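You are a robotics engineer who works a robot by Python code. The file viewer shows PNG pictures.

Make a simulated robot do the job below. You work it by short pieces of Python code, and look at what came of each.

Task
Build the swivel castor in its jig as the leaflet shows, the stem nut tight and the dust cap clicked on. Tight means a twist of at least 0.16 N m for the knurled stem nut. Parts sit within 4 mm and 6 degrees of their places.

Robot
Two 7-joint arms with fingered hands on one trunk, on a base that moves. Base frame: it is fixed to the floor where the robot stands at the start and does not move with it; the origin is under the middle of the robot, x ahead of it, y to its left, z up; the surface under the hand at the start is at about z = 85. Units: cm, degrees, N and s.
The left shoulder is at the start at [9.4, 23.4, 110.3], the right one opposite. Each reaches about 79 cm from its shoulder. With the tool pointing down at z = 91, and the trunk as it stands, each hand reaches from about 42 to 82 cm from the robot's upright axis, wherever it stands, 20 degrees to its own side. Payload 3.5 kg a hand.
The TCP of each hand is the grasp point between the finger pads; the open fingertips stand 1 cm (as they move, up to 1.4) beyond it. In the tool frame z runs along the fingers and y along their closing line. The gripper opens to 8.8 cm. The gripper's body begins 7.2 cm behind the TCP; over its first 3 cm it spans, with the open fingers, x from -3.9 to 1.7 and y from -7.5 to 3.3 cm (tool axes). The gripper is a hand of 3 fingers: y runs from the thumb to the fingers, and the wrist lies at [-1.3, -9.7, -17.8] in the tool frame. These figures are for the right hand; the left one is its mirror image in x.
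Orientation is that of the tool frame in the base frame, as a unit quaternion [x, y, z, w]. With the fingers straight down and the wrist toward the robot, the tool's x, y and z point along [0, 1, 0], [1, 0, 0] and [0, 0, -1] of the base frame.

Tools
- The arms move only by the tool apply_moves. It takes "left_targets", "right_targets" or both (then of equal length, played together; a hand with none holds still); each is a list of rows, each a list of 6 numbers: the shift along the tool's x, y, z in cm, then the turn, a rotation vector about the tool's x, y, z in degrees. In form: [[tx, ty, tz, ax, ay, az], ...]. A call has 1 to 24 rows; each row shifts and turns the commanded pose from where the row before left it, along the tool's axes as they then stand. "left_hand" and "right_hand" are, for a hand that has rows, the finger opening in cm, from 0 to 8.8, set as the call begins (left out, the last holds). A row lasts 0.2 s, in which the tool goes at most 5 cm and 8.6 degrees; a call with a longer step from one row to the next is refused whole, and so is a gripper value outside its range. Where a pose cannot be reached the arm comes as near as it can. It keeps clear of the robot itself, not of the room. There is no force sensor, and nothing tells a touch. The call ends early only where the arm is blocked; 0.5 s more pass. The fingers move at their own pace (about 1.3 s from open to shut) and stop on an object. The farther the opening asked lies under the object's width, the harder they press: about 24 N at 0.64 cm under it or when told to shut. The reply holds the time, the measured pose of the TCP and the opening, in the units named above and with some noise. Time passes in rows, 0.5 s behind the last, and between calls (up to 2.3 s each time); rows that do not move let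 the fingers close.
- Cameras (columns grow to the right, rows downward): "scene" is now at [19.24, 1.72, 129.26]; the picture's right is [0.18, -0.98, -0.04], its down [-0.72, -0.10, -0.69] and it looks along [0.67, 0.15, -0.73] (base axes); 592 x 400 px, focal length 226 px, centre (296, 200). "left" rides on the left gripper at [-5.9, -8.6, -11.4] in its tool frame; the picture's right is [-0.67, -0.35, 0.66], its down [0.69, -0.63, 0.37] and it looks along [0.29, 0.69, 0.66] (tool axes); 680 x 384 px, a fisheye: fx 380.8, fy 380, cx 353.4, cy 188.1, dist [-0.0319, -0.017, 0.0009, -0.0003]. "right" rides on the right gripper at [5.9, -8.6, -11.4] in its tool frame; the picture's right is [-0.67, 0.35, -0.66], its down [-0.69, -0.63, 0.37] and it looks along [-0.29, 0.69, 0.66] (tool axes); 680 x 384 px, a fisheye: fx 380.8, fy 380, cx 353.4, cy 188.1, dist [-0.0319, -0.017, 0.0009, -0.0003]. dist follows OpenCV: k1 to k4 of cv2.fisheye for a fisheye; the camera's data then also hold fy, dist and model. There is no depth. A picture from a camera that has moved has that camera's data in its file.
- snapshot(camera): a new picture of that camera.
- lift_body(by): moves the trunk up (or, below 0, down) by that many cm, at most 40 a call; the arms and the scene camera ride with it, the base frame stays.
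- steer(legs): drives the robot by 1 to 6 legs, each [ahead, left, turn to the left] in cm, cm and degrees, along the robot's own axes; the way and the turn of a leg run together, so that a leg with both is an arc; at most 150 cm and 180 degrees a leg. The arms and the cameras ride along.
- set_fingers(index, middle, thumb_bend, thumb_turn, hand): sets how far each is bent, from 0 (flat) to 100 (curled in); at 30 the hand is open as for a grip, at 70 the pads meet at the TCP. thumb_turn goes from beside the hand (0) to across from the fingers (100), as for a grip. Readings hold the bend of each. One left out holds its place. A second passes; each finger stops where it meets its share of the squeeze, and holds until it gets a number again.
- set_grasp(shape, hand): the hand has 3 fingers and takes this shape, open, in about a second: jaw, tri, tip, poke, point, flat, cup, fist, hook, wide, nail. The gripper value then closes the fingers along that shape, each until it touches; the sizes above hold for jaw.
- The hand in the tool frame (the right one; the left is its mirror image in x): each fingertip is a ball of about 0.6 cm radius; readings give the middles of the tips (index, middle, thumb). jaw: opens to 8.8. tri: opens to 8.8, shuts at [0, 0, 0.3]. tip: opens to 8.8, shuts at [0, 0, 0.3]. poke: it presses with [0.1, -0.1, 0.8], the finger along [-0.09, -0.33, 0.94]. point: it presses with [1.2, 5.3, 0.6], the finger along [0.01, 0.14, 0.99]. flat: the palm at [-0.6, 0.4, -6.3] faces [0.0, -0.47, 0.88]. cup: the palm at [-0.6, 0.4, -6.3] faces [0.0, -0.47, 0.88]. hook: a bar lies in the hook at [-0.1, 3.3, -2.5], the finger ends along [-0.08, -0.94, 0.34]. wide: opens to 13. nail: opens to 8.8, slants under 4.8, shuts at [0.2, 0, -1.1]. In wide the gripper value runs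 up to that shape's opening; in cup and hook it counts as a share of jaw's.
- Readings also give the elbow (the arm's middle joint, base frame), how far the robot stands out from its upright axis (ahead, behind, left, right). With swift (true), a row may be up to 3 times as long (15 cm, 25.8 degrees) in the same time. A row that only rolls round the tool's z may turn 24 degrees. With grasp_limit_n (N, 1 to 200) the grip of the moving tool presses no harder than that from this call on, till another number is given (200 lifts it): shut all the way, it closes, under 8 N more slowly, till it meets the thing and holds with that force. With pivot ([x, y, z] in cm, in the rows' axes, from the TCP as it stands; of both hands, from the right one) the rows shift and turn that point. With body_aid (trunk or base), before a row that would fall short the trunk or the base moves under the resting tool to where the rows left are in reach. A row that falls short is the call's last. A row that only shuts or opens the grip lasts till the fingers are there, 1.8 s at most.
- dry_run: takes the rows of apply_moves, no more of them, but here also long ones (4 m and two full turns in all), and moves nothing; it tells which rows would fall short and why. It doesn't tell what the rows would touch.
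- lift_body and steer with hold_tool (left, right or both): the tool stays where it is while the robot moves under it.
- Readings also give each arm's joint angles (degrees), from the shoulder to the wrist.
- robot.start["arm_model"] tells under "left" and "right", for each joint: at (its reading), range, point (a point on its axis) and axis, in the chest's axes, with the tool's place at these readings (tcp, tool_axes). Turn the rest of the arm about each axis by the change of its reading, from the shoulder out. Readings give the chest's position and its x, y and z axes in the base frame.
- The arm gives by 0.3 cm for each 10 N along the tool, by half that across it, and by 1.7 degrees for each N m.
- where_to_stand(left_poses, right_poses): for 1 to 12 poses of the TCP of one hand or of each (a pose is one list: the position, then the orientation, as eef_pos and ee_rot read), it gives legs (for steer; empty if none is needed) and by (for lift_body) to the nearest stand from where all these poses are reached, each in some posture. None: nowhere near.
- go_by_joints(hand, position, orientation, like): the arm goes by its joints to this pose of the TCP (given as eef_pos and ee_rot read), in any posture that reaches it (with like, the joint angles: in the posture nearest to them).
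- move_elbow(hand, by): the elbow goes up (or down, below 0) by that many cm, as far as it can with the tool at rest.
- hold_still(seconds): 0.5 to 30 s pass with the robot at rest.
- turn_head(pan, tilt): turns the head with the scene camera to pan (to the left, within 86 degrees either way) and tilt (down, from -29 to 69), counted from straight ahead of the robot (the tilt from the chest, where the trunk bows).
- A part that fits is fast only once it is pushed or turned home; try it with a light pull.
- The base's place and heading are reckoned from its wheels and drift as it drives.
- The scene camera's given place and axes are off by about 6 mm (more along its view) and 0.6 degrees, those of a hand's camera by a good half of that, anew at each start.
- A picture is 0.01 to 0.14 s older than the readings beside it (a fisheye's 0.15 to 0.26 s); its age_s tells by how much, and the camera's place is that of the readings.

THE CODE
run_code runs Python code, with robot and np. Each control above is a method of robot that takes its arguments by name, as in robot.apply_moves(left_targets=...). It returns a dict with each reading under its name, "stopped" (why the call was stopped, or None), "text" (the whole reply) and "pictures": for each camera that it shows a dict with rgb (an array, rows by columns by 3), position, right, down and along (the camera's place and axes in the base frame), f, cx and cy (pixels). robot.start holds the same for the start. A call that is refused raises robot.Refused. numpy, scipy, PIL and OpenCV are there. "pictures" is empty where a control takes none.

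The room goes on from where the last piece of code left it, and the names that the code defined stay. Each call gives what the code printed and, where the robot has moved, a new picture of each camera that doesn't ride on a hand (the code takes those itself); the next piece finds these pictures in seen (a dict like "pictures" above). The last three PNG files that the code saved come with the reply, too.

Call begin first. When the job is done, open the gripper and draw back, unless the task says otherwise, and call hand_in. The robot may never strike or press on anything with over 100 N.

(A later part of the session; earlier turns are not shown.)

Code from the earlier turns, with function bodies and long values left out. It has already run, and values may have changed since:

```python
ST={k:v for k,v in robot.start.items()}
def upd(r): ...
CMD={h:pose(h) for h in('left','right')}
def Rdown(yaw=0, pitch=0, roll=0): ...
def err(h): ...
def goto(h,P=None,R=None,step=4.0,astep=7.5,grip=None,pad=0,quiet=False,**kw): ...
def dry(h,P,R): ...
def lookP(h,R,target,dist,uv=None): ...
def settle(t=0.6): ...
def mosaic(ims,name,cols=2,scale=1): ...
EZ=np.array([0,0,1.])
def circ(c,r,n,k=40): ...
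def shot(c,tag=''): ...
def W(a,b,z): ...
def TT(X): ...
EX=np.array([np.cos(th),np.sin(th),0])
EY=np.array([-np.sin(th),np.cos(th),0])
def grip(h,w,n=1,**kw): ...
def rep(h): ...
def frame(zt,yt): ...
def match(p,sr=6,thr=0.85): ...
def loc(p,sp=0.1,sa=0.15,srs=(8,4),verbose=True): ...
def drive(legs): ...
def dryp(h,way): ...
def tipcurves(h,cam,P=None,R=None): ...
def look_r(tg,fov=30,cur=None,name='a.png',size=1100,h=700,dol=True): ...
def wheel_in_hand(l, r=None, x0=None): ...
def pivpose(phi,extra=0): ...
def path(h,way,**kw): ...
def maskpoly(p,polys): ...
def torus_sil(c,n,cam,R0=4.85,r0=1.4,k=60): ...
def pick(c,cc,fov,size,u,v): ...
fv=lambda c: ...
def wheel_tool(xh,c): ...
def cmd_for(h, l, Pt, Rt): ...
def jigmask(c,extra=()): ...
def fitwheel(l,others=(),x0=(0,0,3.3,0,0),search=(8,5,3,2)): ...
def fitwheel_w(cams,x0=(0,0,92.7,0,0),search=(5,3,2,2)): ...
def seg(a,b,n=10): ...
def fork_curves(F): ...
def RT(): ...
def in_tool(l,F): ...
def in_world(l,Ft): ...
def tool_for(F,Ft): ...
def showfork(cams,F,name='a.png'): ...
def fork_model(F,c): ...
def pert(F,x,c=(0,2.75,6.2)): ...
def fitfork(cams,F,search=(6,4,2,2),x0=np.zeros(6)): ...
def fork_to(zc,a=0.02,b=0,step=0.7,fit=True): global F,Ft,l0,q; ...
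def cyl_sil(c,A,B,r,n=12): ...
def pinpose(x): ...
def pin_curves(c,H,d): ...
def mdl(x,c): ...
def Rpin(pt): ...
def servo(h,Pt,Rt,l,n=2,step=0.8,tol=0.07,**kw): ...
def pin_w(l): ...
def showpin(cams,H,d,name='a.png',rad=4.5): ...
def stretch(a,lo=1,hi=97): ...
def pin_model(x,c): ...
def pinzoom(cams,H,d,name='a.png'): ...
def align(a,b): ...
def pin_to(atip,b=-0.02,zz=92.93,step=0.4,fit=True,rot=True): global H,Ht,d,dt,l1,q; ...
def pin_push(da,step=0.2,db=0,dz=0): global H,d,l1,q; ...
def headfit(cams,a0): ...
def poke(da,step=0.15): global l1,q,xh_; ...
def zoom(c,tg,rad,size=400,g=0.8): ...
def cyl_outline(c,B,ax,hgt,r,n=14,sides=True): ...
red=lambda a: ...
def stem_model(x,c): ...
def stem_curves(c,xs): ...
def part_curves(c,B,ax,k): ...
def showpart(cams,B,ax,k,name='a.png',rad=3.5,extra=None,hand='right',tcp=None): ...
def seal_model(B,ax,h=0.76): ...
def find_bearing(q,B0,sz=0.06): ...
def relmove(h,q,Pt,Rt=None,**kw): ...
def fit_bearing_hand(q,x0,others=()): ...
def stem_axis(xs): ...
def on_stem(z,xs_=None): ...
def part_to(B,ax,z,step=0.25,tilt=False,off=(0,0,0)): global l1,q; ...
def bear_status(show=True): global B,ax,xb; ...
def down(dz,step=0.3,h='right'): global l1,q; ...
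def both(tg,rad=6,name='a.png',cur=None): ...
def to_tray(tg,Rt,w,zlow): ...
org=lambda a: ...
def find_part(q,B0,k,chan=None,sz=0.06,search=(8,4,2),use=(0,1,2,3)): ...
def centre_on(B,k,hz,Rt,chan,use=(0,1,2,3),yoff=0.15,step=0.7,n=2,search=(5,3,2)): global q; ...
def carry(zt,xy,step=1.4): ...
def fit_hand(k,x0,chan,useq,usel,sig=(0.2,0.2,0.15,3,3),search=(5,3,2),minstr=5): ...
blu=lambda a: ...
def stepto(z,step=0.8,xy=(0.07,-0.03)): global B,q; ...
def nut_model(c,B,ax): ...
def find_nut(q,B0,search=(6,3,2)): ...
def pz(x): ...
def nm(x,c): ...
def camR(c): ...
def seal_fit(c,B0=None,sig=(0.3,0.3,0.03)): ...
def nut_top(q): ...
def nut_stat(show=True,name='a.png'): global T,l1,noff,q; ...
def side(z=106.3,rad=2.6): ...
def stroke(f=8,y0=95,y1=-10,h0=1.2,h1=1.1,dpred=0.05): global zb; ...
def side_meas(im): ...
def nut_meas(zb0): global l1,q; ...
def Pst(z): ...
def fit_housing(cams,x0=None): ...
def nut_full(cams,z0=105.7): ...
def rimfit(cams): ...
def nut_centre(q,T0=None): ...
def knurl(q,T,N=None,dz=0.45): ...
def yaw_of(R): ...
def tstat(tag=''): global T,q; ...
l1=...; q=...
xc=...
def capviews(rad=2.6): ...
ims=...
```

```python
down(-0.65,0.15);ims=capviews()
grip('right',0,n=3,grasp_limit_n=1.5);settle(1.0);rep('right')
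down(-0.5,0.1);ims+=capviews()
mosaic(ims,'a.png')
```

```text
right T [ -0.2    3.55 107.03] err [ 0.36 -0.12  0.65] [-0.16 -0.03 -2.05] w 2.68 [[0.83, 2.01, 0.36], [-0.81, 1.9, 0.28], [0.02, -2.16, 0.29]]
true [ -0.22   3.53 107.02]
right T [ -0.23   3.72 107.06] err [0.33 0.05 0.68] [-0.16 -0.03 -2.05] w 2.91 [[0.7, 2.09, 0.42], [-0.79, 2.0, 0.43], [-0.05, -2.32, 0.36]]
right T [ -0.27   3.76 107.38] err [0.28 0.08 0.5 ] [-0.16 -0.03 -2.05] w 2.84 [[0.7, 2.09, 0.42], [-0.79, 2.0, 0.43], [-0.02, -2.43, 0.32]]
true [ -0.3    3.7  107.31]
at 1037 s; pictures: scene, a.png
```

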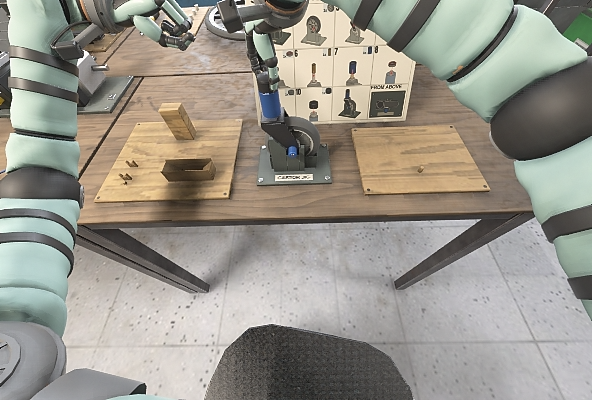

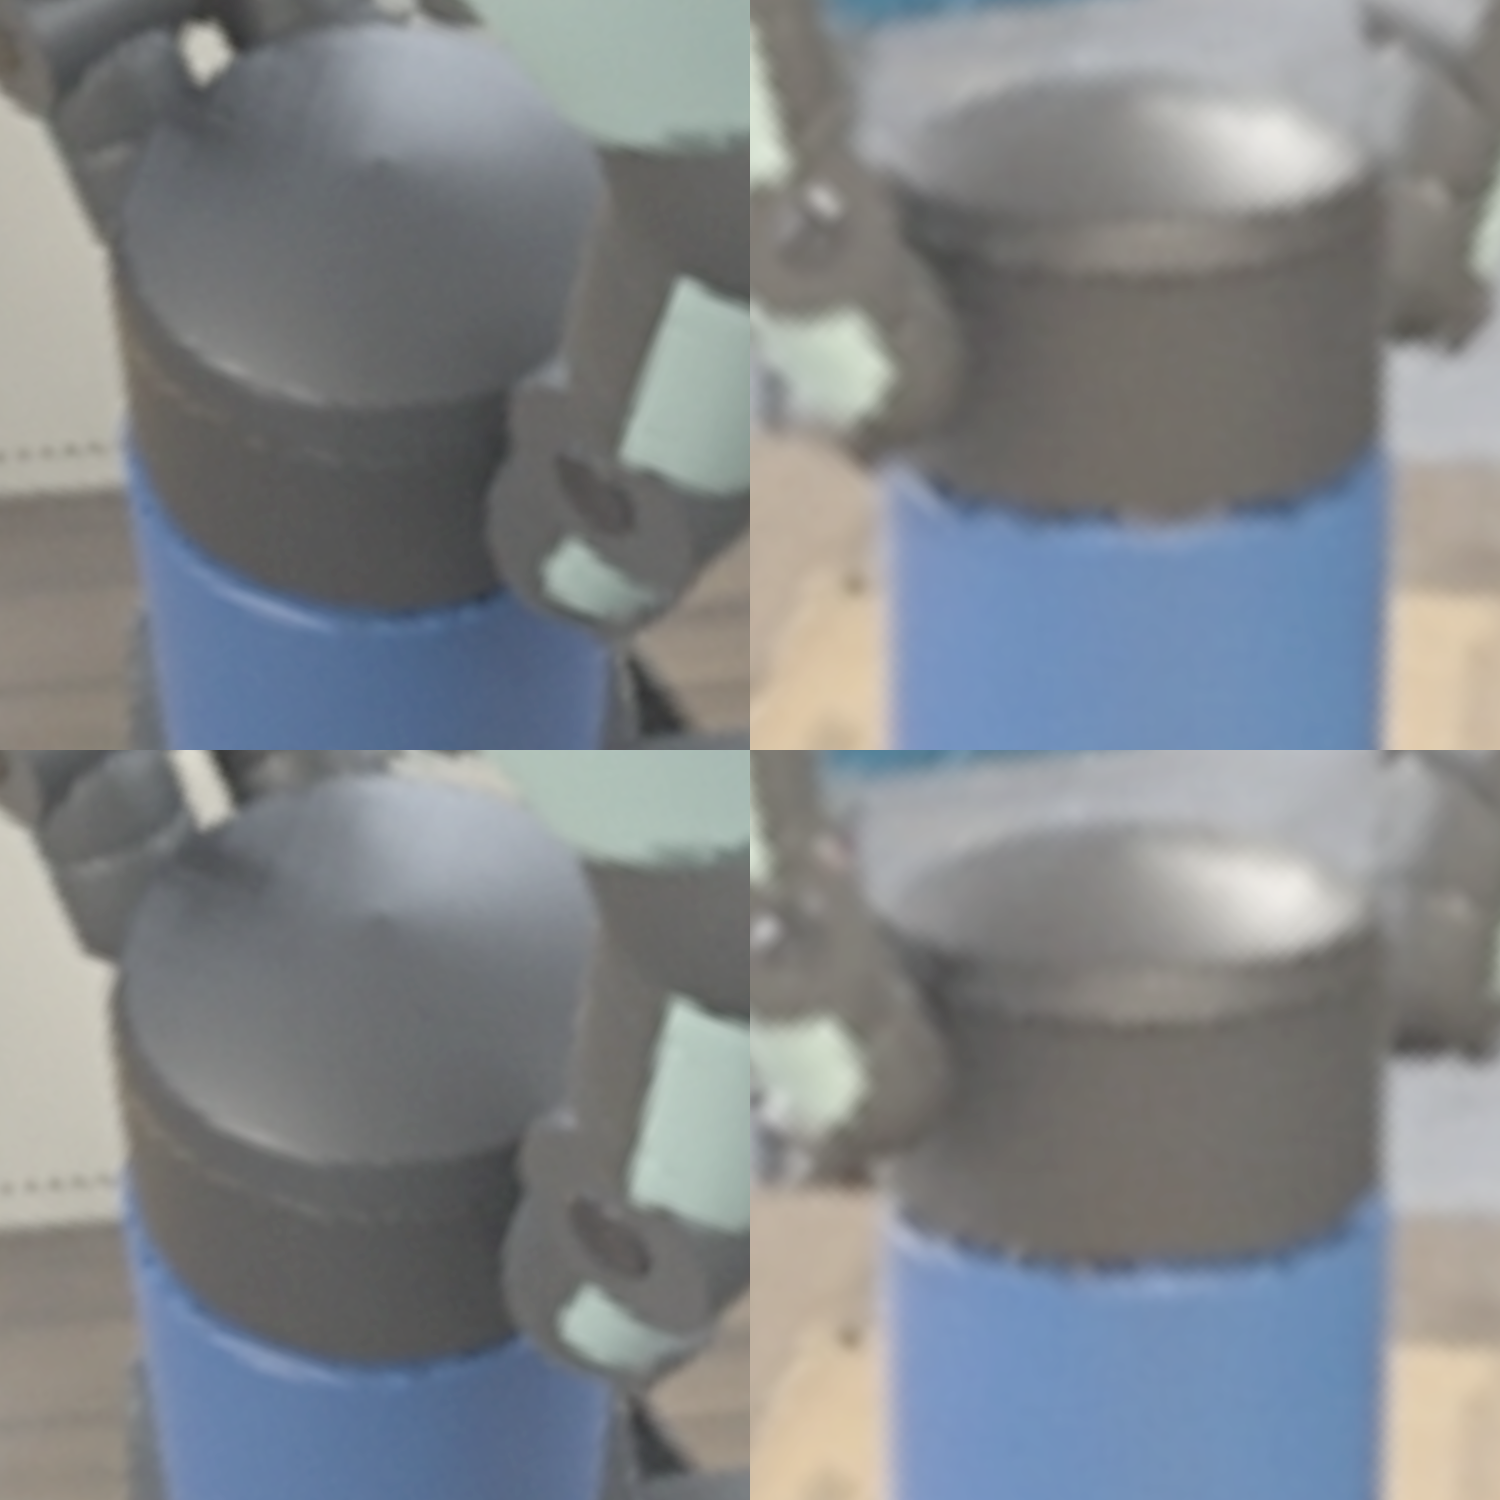

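```python
down(0.4,0.1)
grip('right',0,n=3,grasp_limit_n=3);settle(1.0);rep('right')
ims=[]
for i in range(2):
    down(-0.4,0.1);ims+=[zoom(q,on_stem(106.0),3.2,750,0.6)['rgb'],zoom(l1,on_stem(106.2),3.2,750,0.6)['rgb']]
mosaic(ims,'a.png')
```

```text
right T [ -0.19   3.62 107.2 ] err [ 0.37 -0.05  0.72] [-0.16 -0.03 -2.05] w 2.9 [[0.7, 2.09, 0.42], [-0.79, 2.0, 0.43], [-0.02, -2.43, 0.32]]
true [ -0.     3.66 107.02]
right T [ -0.2    3.6  107.16] err [ 0.36 -0.07  0.68] [-0.16 -0.03 -2.05] w 3.01 [[0.86, 2.05, 0.24], [-0.81, 2.0, 0.25], [0.05, -2.39, 0.27]]
right T [ -0.22   3.7  107.34] err [0.33 0.02 0.46] [-0.19  0.13 -2.05] w 2.98 [[0.86, 2.05, 0.24], [-0.78, 2.01, 0.41], [0.05, -2.39, 0.27]]
true [ -0.2    3.64 107.3 ]
right T [ -0.04   3.65 107.63] err [ 0.51 -0.04  0.35] [-0.16 -0.03 -2.05] w 2.97 [[0.86, 2.05, 0.24], [-0.78, 2.01, 0.41], [0.05, -2.39, 0.27]]
true [ -0.07   3.67 107.57]
at 1044 s; pictures: scene, a.png
```

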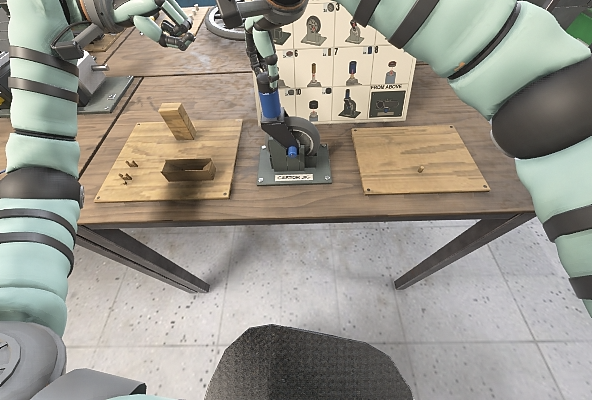

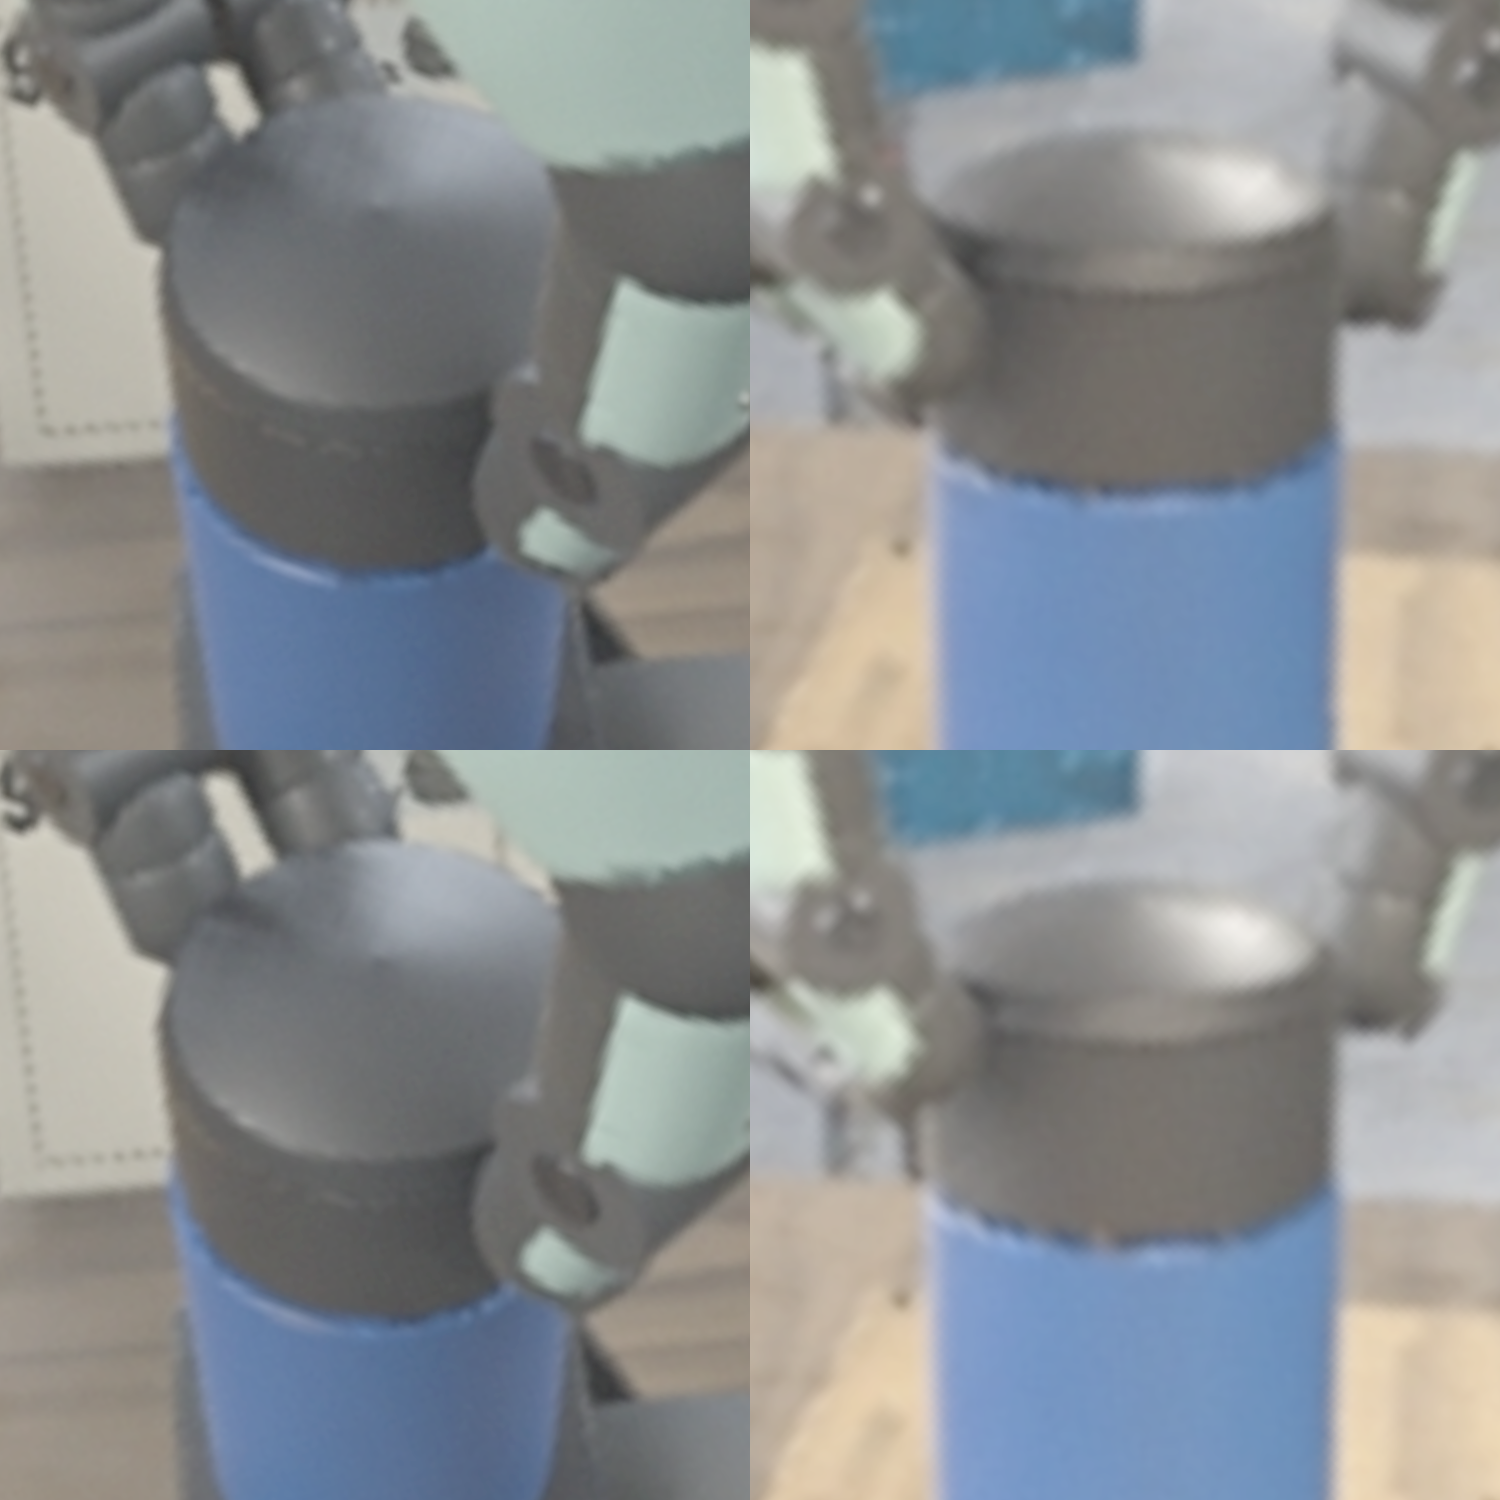

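```python
grip('right',5.2,n=3);settle(0.5)
goto('right',CMD['right'][0]+[0,0,4],step=0.8,quiet=True);settle()
q=loc(shot('right'));l1=loc(shot('left'))
xh,m=fit_housing([q,l1])
mosaic([zoom(q,on_stem(106.0),3.2,750,0.6)['rgb'],zoom(l1,on_stem(106.2),3.2,750,0.6)['rgb'],zoom(q,W(0,2,99),12,750,0.7)['rgb'],zoom(l1,W(0,2,97),13,750,0.7)['rgb']],'a.png')
```

```text
loc n 80 med 0.11 dTCP [ 0.16  0.04 -0.06] drot [-0.   -0.09 -0.09]
loc n 67 med 0.11 dTCP [ 0.05 -0.   -0.08] drot [ 0.06  0.07 -0.14]
fit [-0.14  3.6   0.64  0.86] n 60 med 0.36
at 1048 s; pictures: scene, a.png
```

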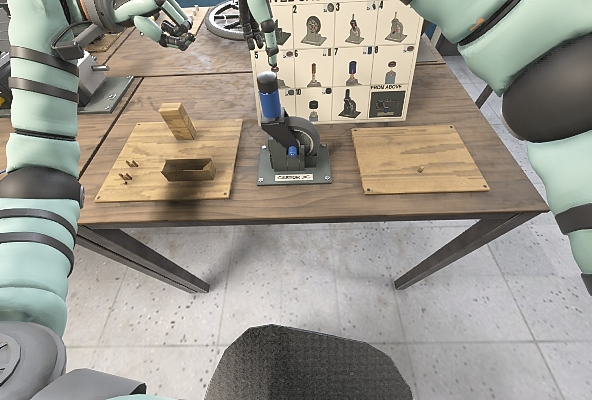

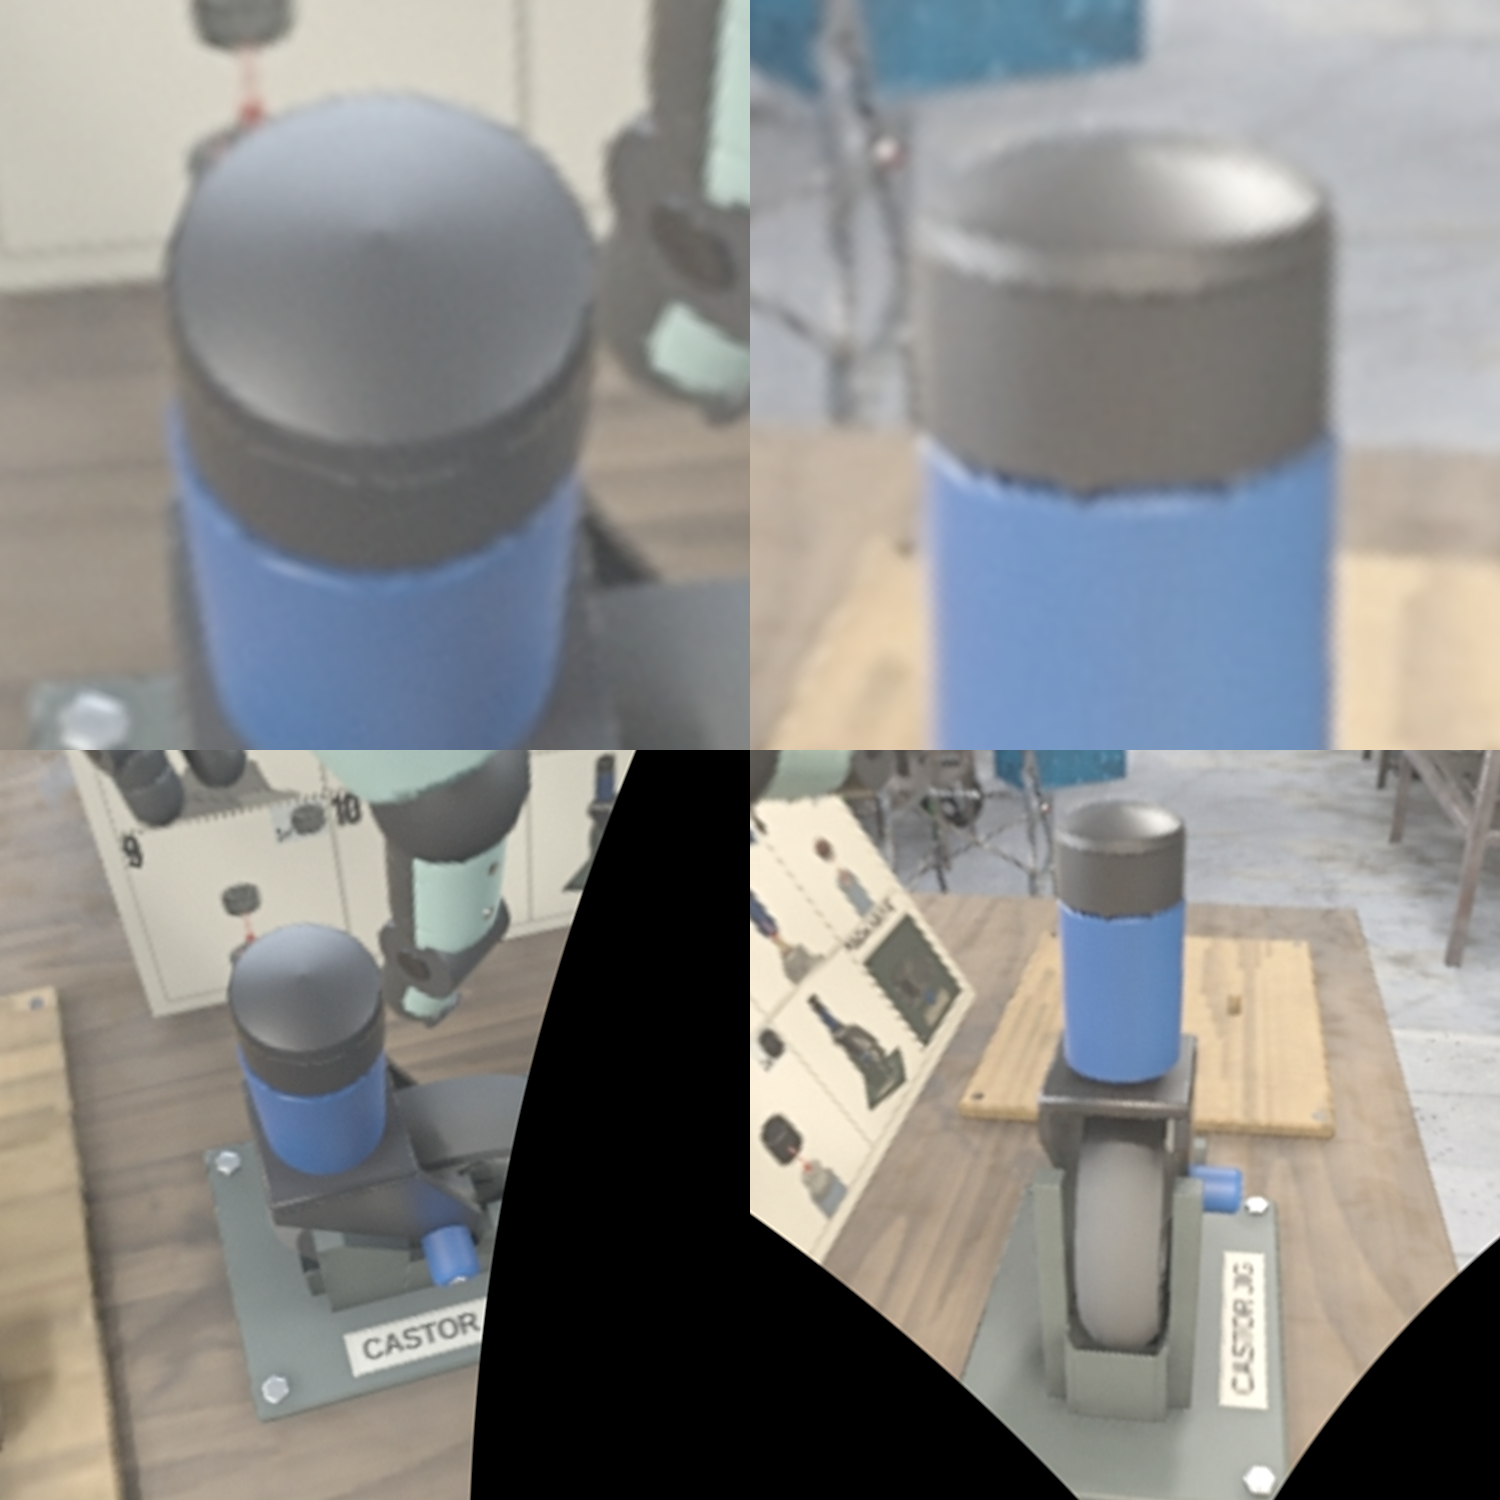

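```python
goto('right',W(-3,-10,113),Rdown(40),step=3,quiet=True)
upd(robot.set_grasp(shape='fist',hand='right'))
for R_,d in ((Rdown(0,20),22),(Rdown(-10,30),22),(Rdown(70,10),20),(Rdown(60,25),20)):
    P_=lookP('right',R_,W(0,0,93.5),d);print(TT(P_),str(dry('right',P_,R_))[:200])
```

```text
[-7.08 -4.25 98.5 ] every row is in reach
right fingertips at the last pose, as now bent (base frame): [[44.0, 5.8, 103.3], [43.9, 4.6, 103.1], [47.1, 7.1, 101.2]]
[-8.43 -2.69 97.35] every row is in reach
right fingertips at the last pose, as now bent (base frame): [[41.8, 7.6, 101.7], [41.6, 6.5, 101.5], [45.5, 8.3, 100.2]]
[ 2.81 -6.07 98.09] every row is in reach
right fingertips at the last pose, as now bent (base frame): [[55.2, 3.9, 103.2], [56.3, 3.4, 103.0], [54.9, 6.9, 100.6]]
[ 1.03 -7.27 96.94] every row is in reach
right fingertips at the last pose, as now bent (base frame): [[52.9, 1.6, 101.5], [53.9, 1.0, 101.3], [53.4, 5.1, 99.7]]
at 1051 s; pictures: scene
```

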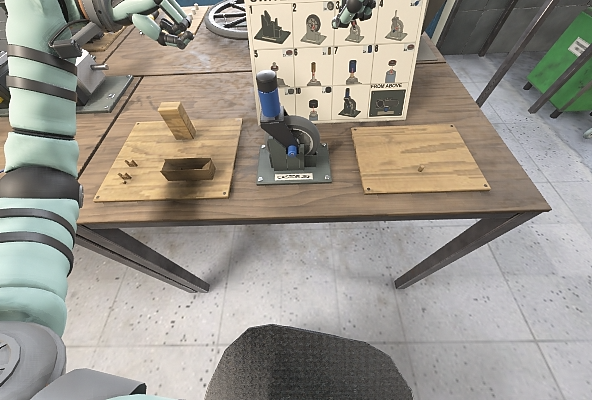

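```python
R1=Rdown(90,15);P1=lookP('right',R1,W(0,0,93.5),27);R2=Rdown(5,20);P2=lookP('right',R2,W(0,0,93.5),27)
print(TT(P1),TT(P2),str(dry('right',P1,R1))[:100])
goto('right',P1+[0,0,4],R1,step=2,astep=6,quiet=True);goto('right',P1,R1,step=1.5,quiet=True);settle()
v1=loc(shot('right'))
goto('right',W(-8,-10,108),Rdown(40,15),step=2,astep=6,quiet=True)
goto('right',P2,R2,step=2,astep=6,quiet=True);settle()
v2=loc(shot('right'))
mosaic([zoom(v1,W(0,0,95),9,750,0.65)['rgb'],zoom(v2,W(0,0,95),9,750,0.65)['rgb'],stretch(zoom(v1,W(0,0,93),4.5,750,0.6)['rgb']),stretch(zoom(v2,W(-2,0,93),4,750,0.6)['rgb'])],'a.png')
```

```text
[  3.54 -10.38 102.23] [-10.75  -4.36 101.36] every row is in reach
right fingertips at the last pose, as now bent (base frame): [[57.0, -0.9, 107
loc n 48 med 0.12 dTCP [-0.07  0.01 -0.04] drot [ 0.1  -0.06 -0.21]
loc n 108 med 0.09 dTCP [ 0.13 -0.02  0.12] drot [-0.13 -0.08 -0.22]
at 1061 s; pictures: scene, a.png
```

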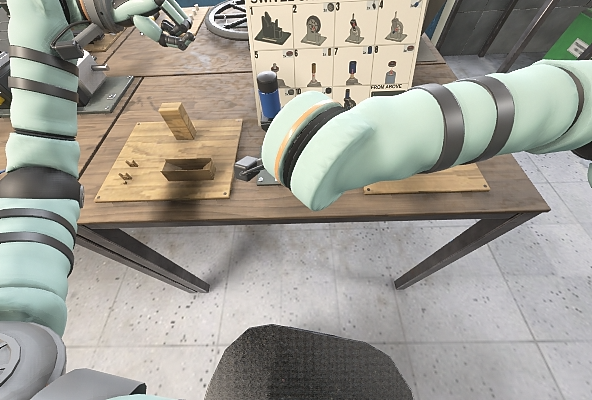

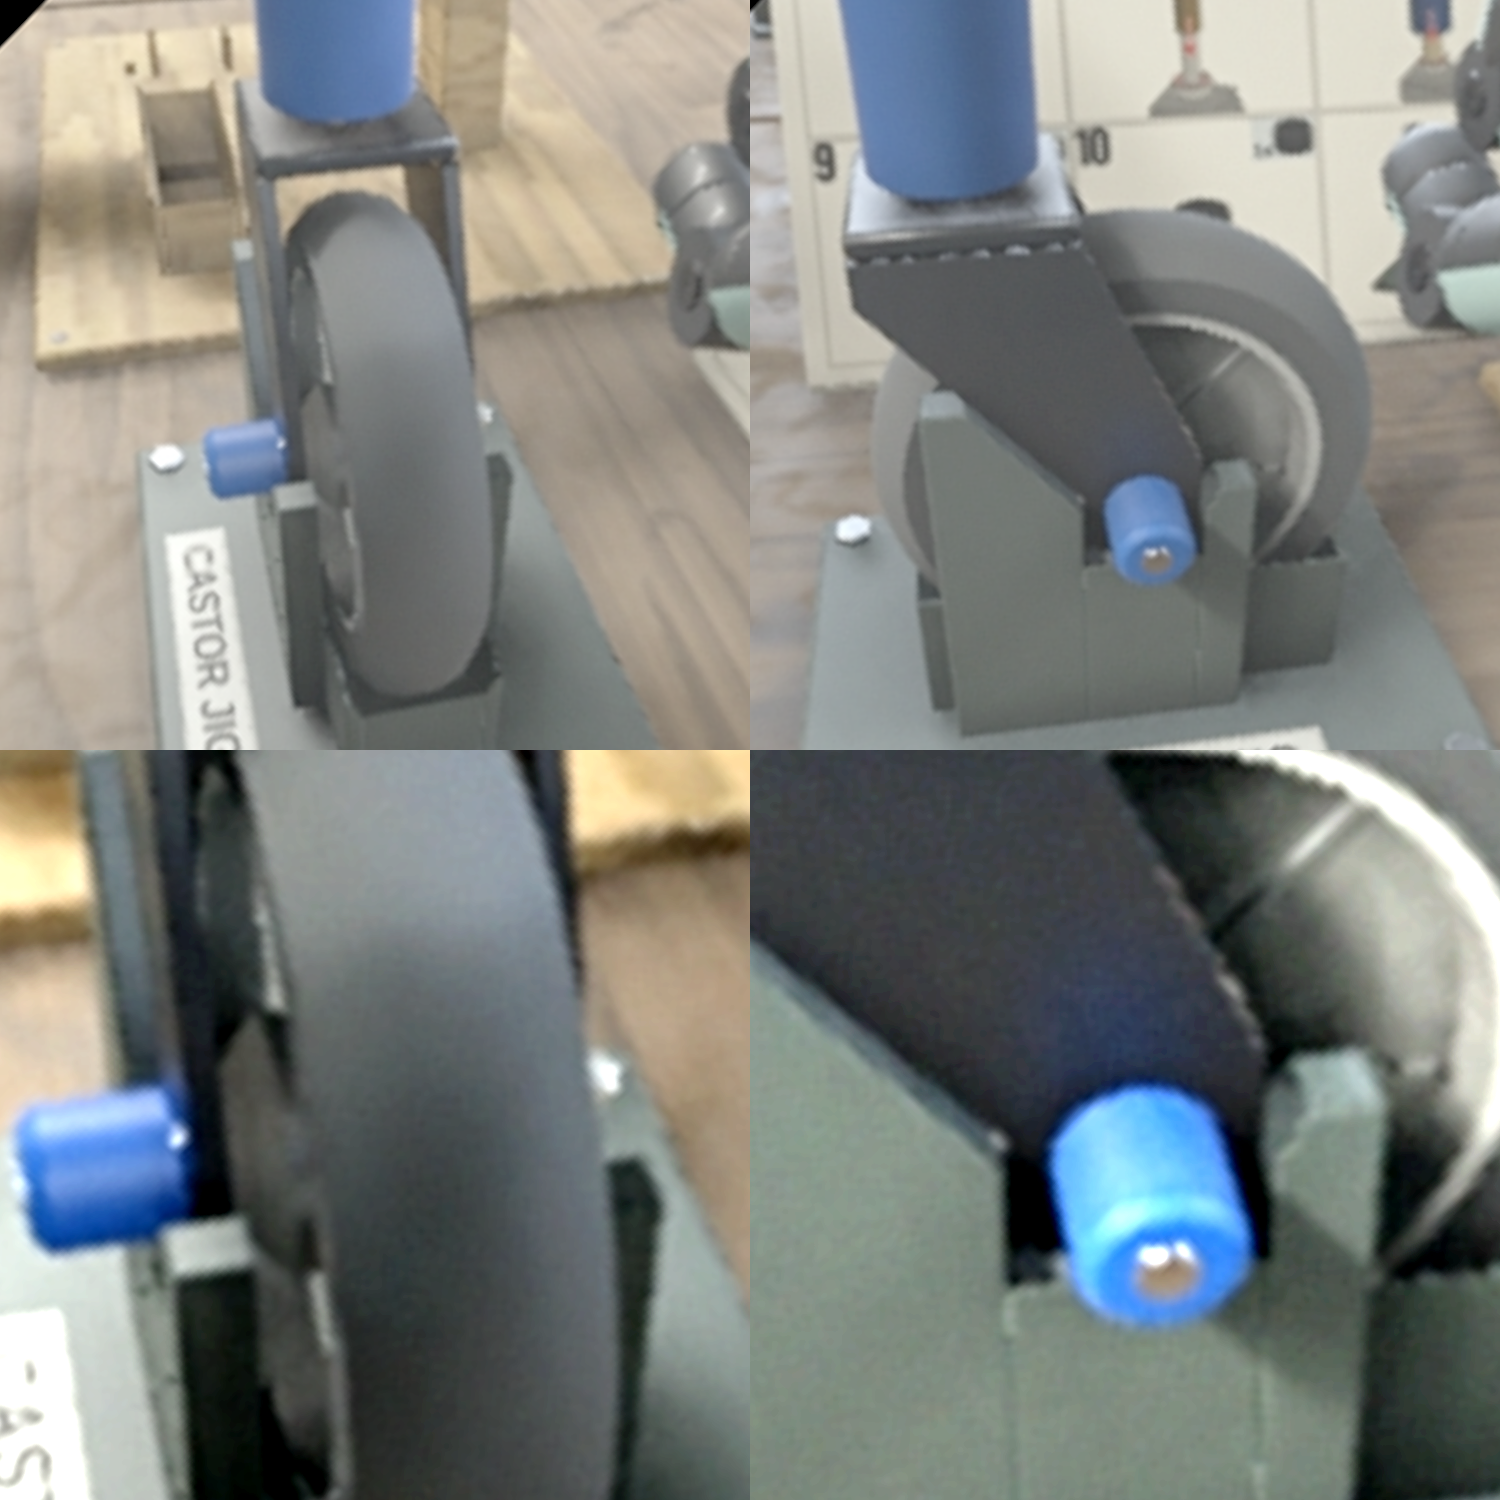

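```python
xhd=headfit([v1,v2],-2.3);print('head',xhd)
import shutil;shutil.copy('a.png','h.png')
xw=fitwheel_w([v2],x0=(-0.1,0,92.94,0,0));print('wheel',xw)
shutil.copy('a.png','w.png')
print(fit_housing([v1,v2,l1])[0])
```

```text
fit [-2.34 -0.04 92.93] n 59 med 0.25
head [-2.34 -0.04 92.93]
fit [-0.12 -0.   93.01  0.38  0.28] n 34 med 0.23
wheel [-0.12 -0.   93.01  0.38  0.28]
fit [-0.1   3.62 -0.14  0.49] n 90 med 0.25
[-0.1   3.62 -0.14  0.49]
at 1061 s; pictures: h.png, a.png, w.png
```

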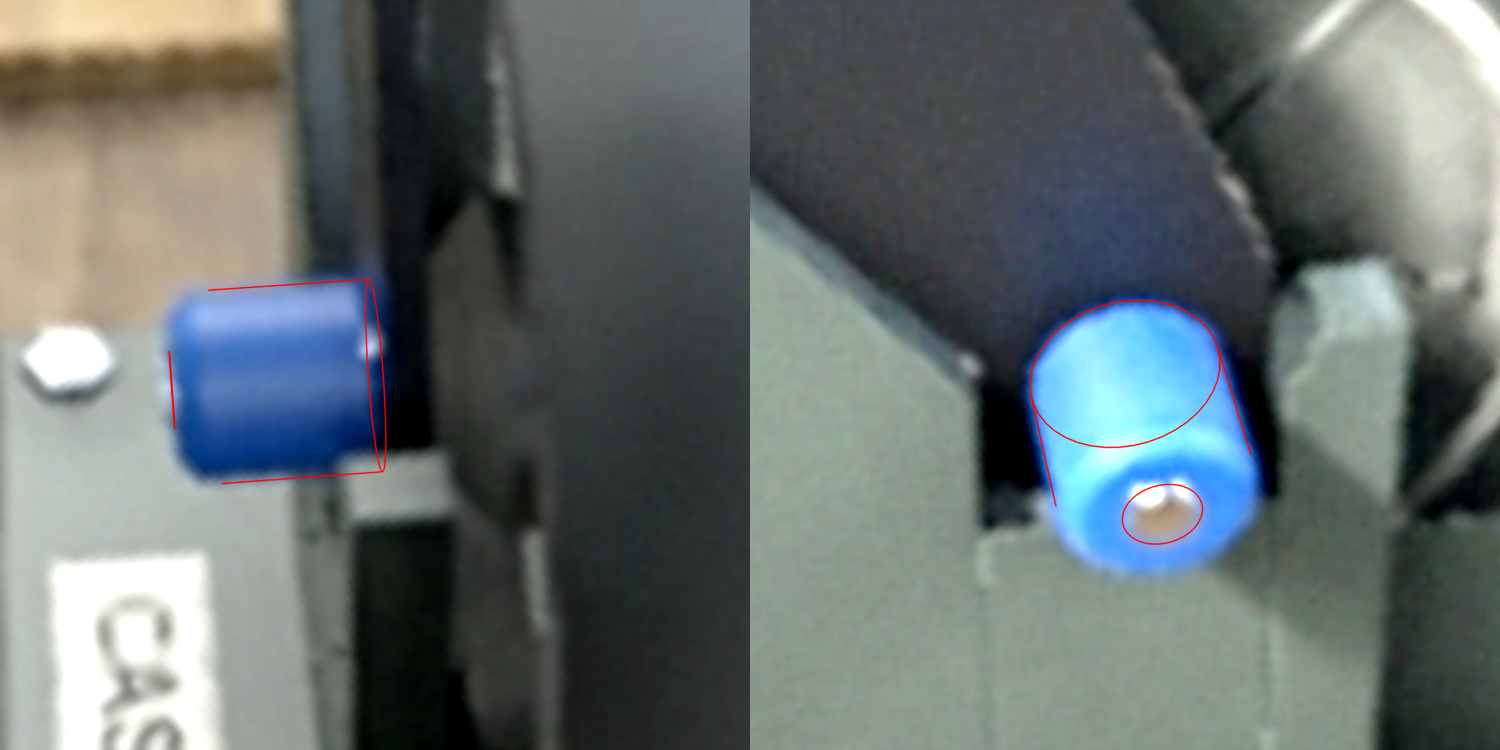

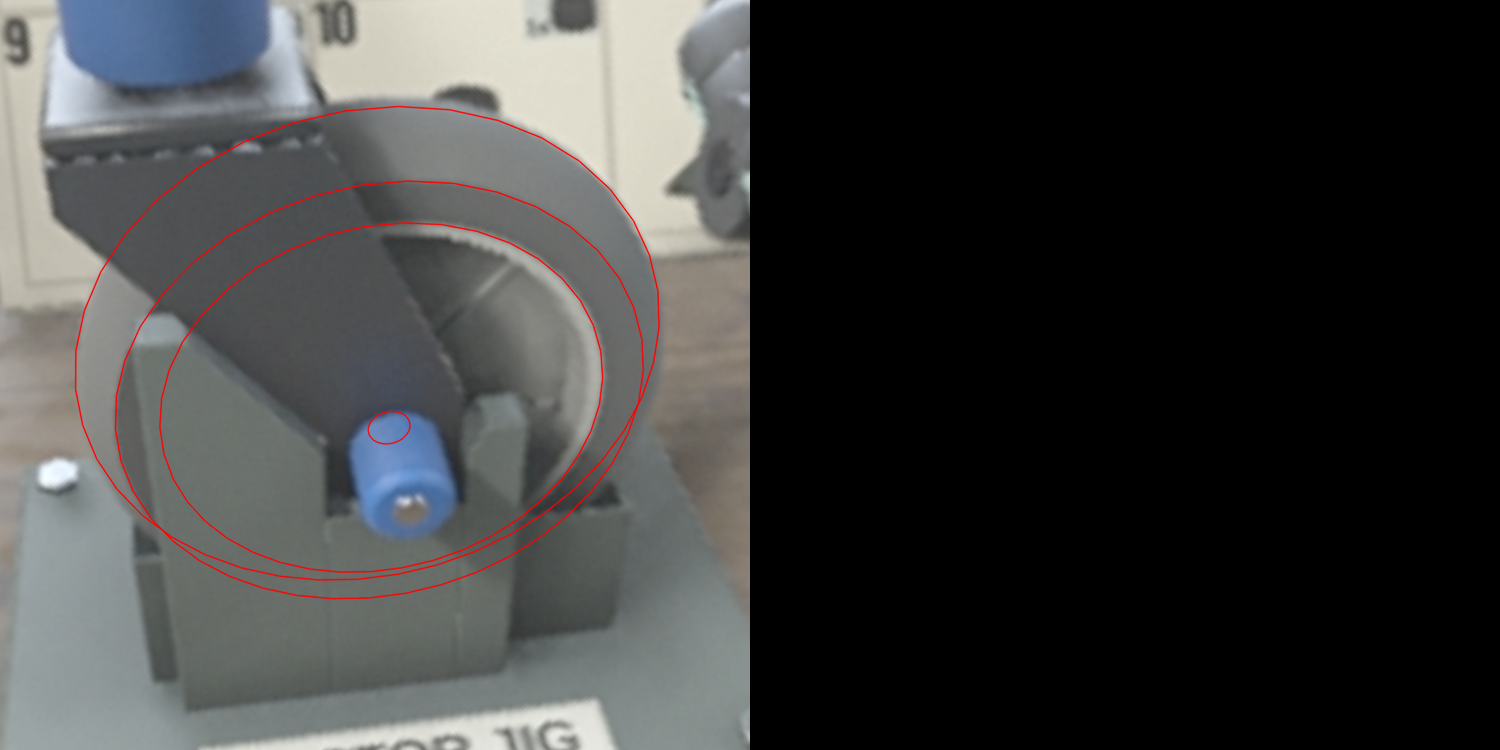

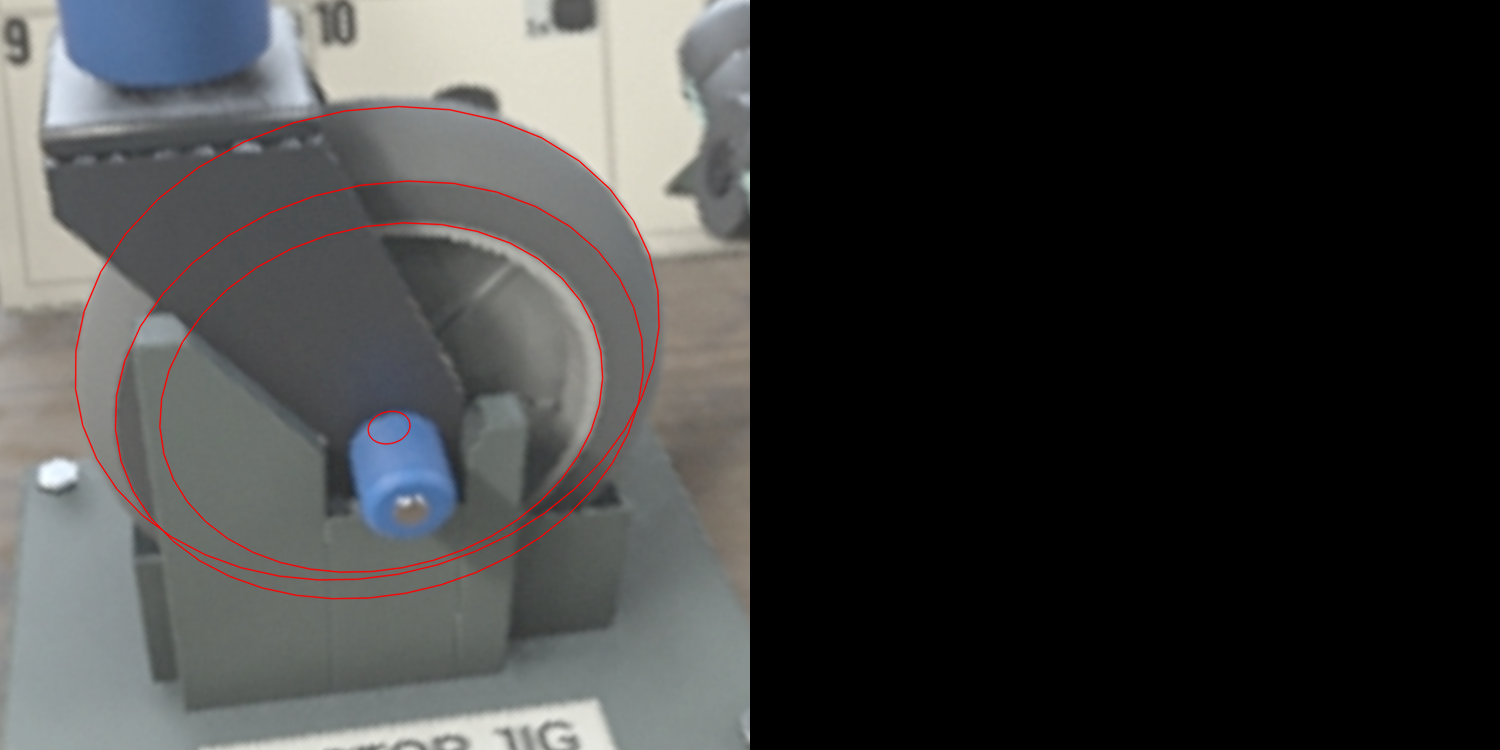

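```python
for el in (45,35):
    zt=np.cos(np.radians(el))*EX-np.sin(np.radians(el))*EZ
    Rp=frame(zt,EY);Pp=W(-3.75,-0.04,92.93)-Rp.apply([0.1,0,0.3])
    print(el,'cam',TT(Pp+Rp.apply([5.9,-8.6,-11.4])),'wrist',TT(Pp+Rp.apply([-1.3,-9.7,-17.8])))
    print(str(dryp('right',[(Pp-8*zt+[0,0,2],Rp),(Pp-3*zt,Rp),(Pp,Rp)]))[:400])
```

```text
45 cam [-16.12  -8.64  97.1 ] wrist [-15.56  -9.74 106.72]
every row is in reach
right fingertips at the last pose, as now bent (base frame): [[45.0, 8.9, 96.9], [45.9, 8.9, 97.7], [46.1, 11.1, 93.8]]
35 cam [-16.66  -8.64  94.89] wrist [-17.77  -9.74 104.46]
every row is in reach
right fingertips at the last pose, as now bent (base frame): [[44.5, 8.8, 96.2], [45.3, 8.8, 97.2], [46.1, 11.1, 93.4]]
at 1061 s; pictures: scene
```

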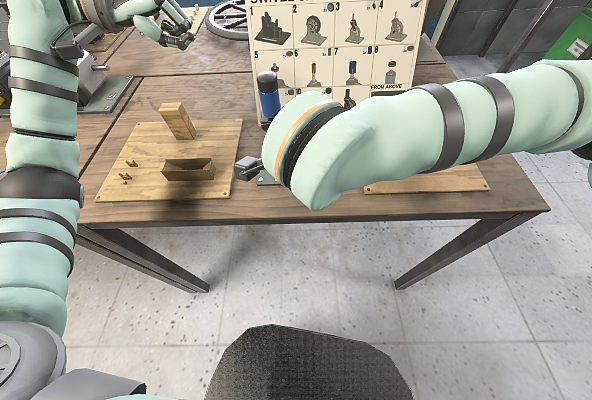

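```python
el=40;zt=np.cos(np.radians(el))*EX-np.sin(np.radians(el))*EZ
Rp=frame(zt,EY);H=W(-3.75,-0.04,92.93)
goto('right',W(-12,-1,102),Rp,step=2,astep=5,quiet=True)
upd(robot.set_grasp(shape='tip',hand='right'));grip('right',3.2,n=3,grasp_limit_n=1.5);settle();rep('right')
ft=np.array(ST['right_fingertips']);tm=(ft[0]+ft[2])/2;Pp=H-Rp.apply(tm)
q=loc(shot('right'))
relmove('right',q,Pp-3*zt,Rp,step=1.0)
q=loc(shot('right'));l1=loc(shot('left'),verbose=False);rep('right');print(TT(q['tcp'][0]+q['tcp'][1].apply(tm)),TT(H-3*zt))
both(W(-4,0,93.5),6,cur=lambda v:tipcurves('right',v,*q['tcp'])+[circ(W(-4.24,-0.04,92.93),0.9,EX)])
```

```text
right T [-11.75  -0.58 102.61] err [0.25 0.42 0.61] [-0.03  0.06 -2.12] w 3.17 [[-0.01, 2.23, 0.31], [-0.71, -0.27, -3.99], [0.0, -2.3, 0.31]]
loc n 34 med 0.11 dTCP [ 0.06  0.   -0.  ] drot [ 0.07 -0.09 -0.11]
loc n 23 med 0.1 dTCP [ 0.04 -0.08  0.01] drot [ 0.07 -0.02 -0.02]
right T [-6.36 -0.22 94.87] err [0.23 0.2  0.42] [ 0.08 -0.02 -2.04] w 3.17 [[-0.01, 2.23, 0.31], [-0.71, -0.27, -3.99], [0.0, -2.3, 0.31]]
[-6.09 -0.33 94.69] [-6.05 -0.04 94.86]
at 1071 s; pictures: scene, a.png
```

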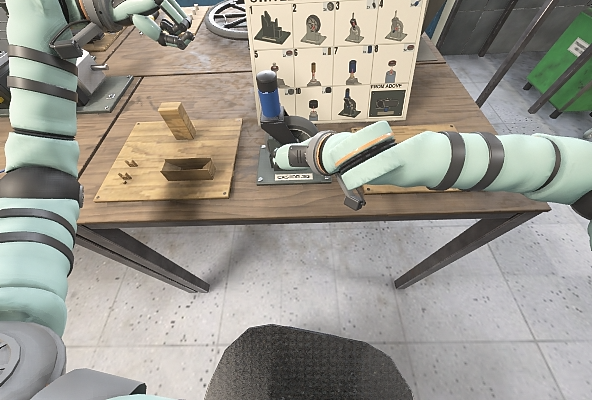

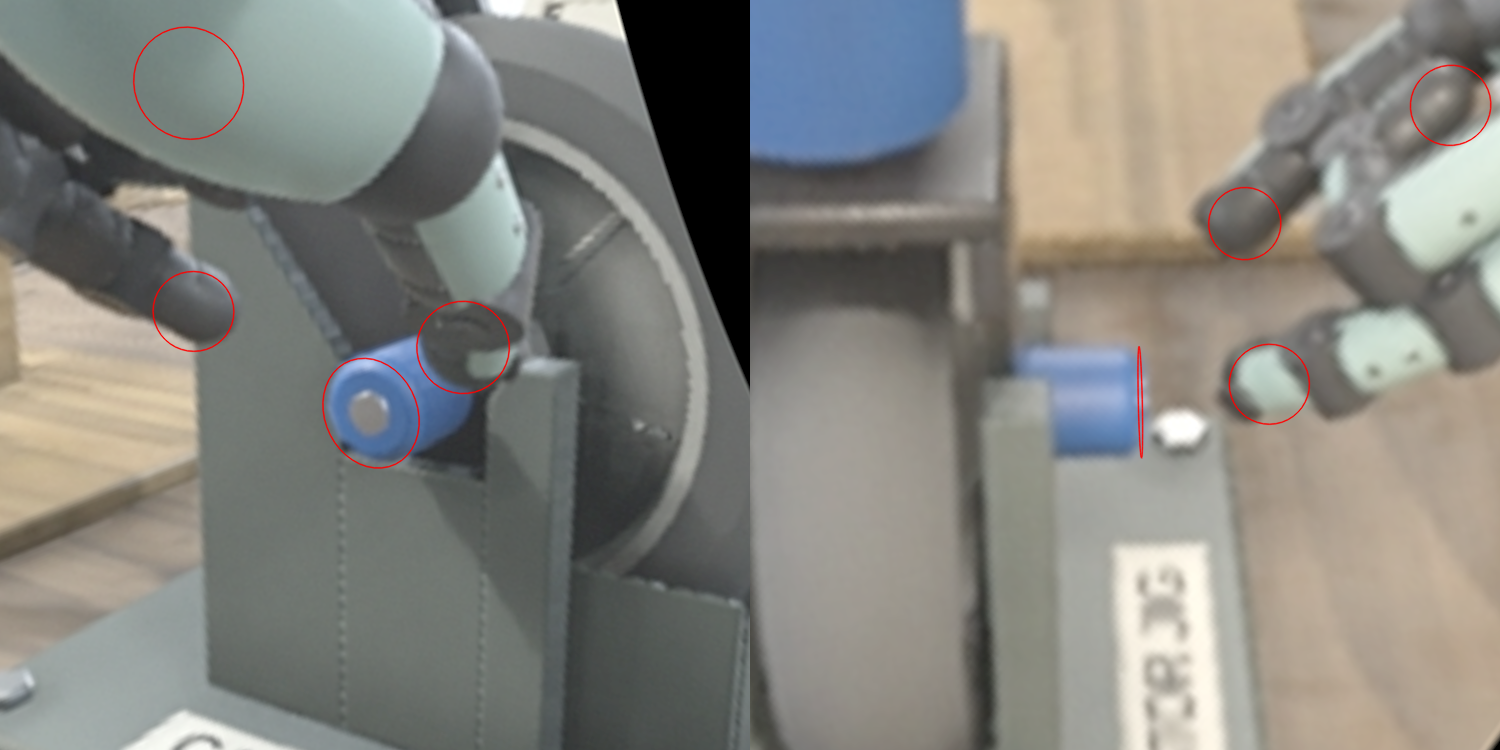

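```python
H=W(-3.85,-0.04,92.93);Pp=H-Rp.apply(tm)
relmove('right',q,Pp-1.0*zt,Rp,step=0.5)
q=loc(shot('right'),verbose=False);print(TT(q['tcp'][0]+q['tcp'][1].apply(tm)))
relmove('right',q,Pp,Rp,step=0.3)
q=loc(shot('right'));l1=loc(shot('left'),verbose=False);rep('right');print(TT(q['tcp'][0]+q['tcp'][1].apply(tm)))
both(W(-3.5,0,93.2),4,cur=lambda v:tipcurves('right',v,*q['tcp'])+[circ(W(-4.24,-0.04,92.93),0.9,EX)])
```

```text
[-4.6  -0.11 93.86]
loc n 21 med 0.09 dTCP [ 0.07 -0.14 -0.  ] drot [ 0.02 -0.03 -0.07]
right T [-4.08 -0.01 92.9 ] err [0.29 0.06 0.5 ] [ 0.22 -0.17 -1.86] w 3.17 [[-0.01, 2.23, 0.31], [-0.71, -0.27, -3.99], [0.0, -2.3, 0.31]]
[-3.77 -0.18 92.7 ]
at 1075 s; pictures: scene, a.png
```

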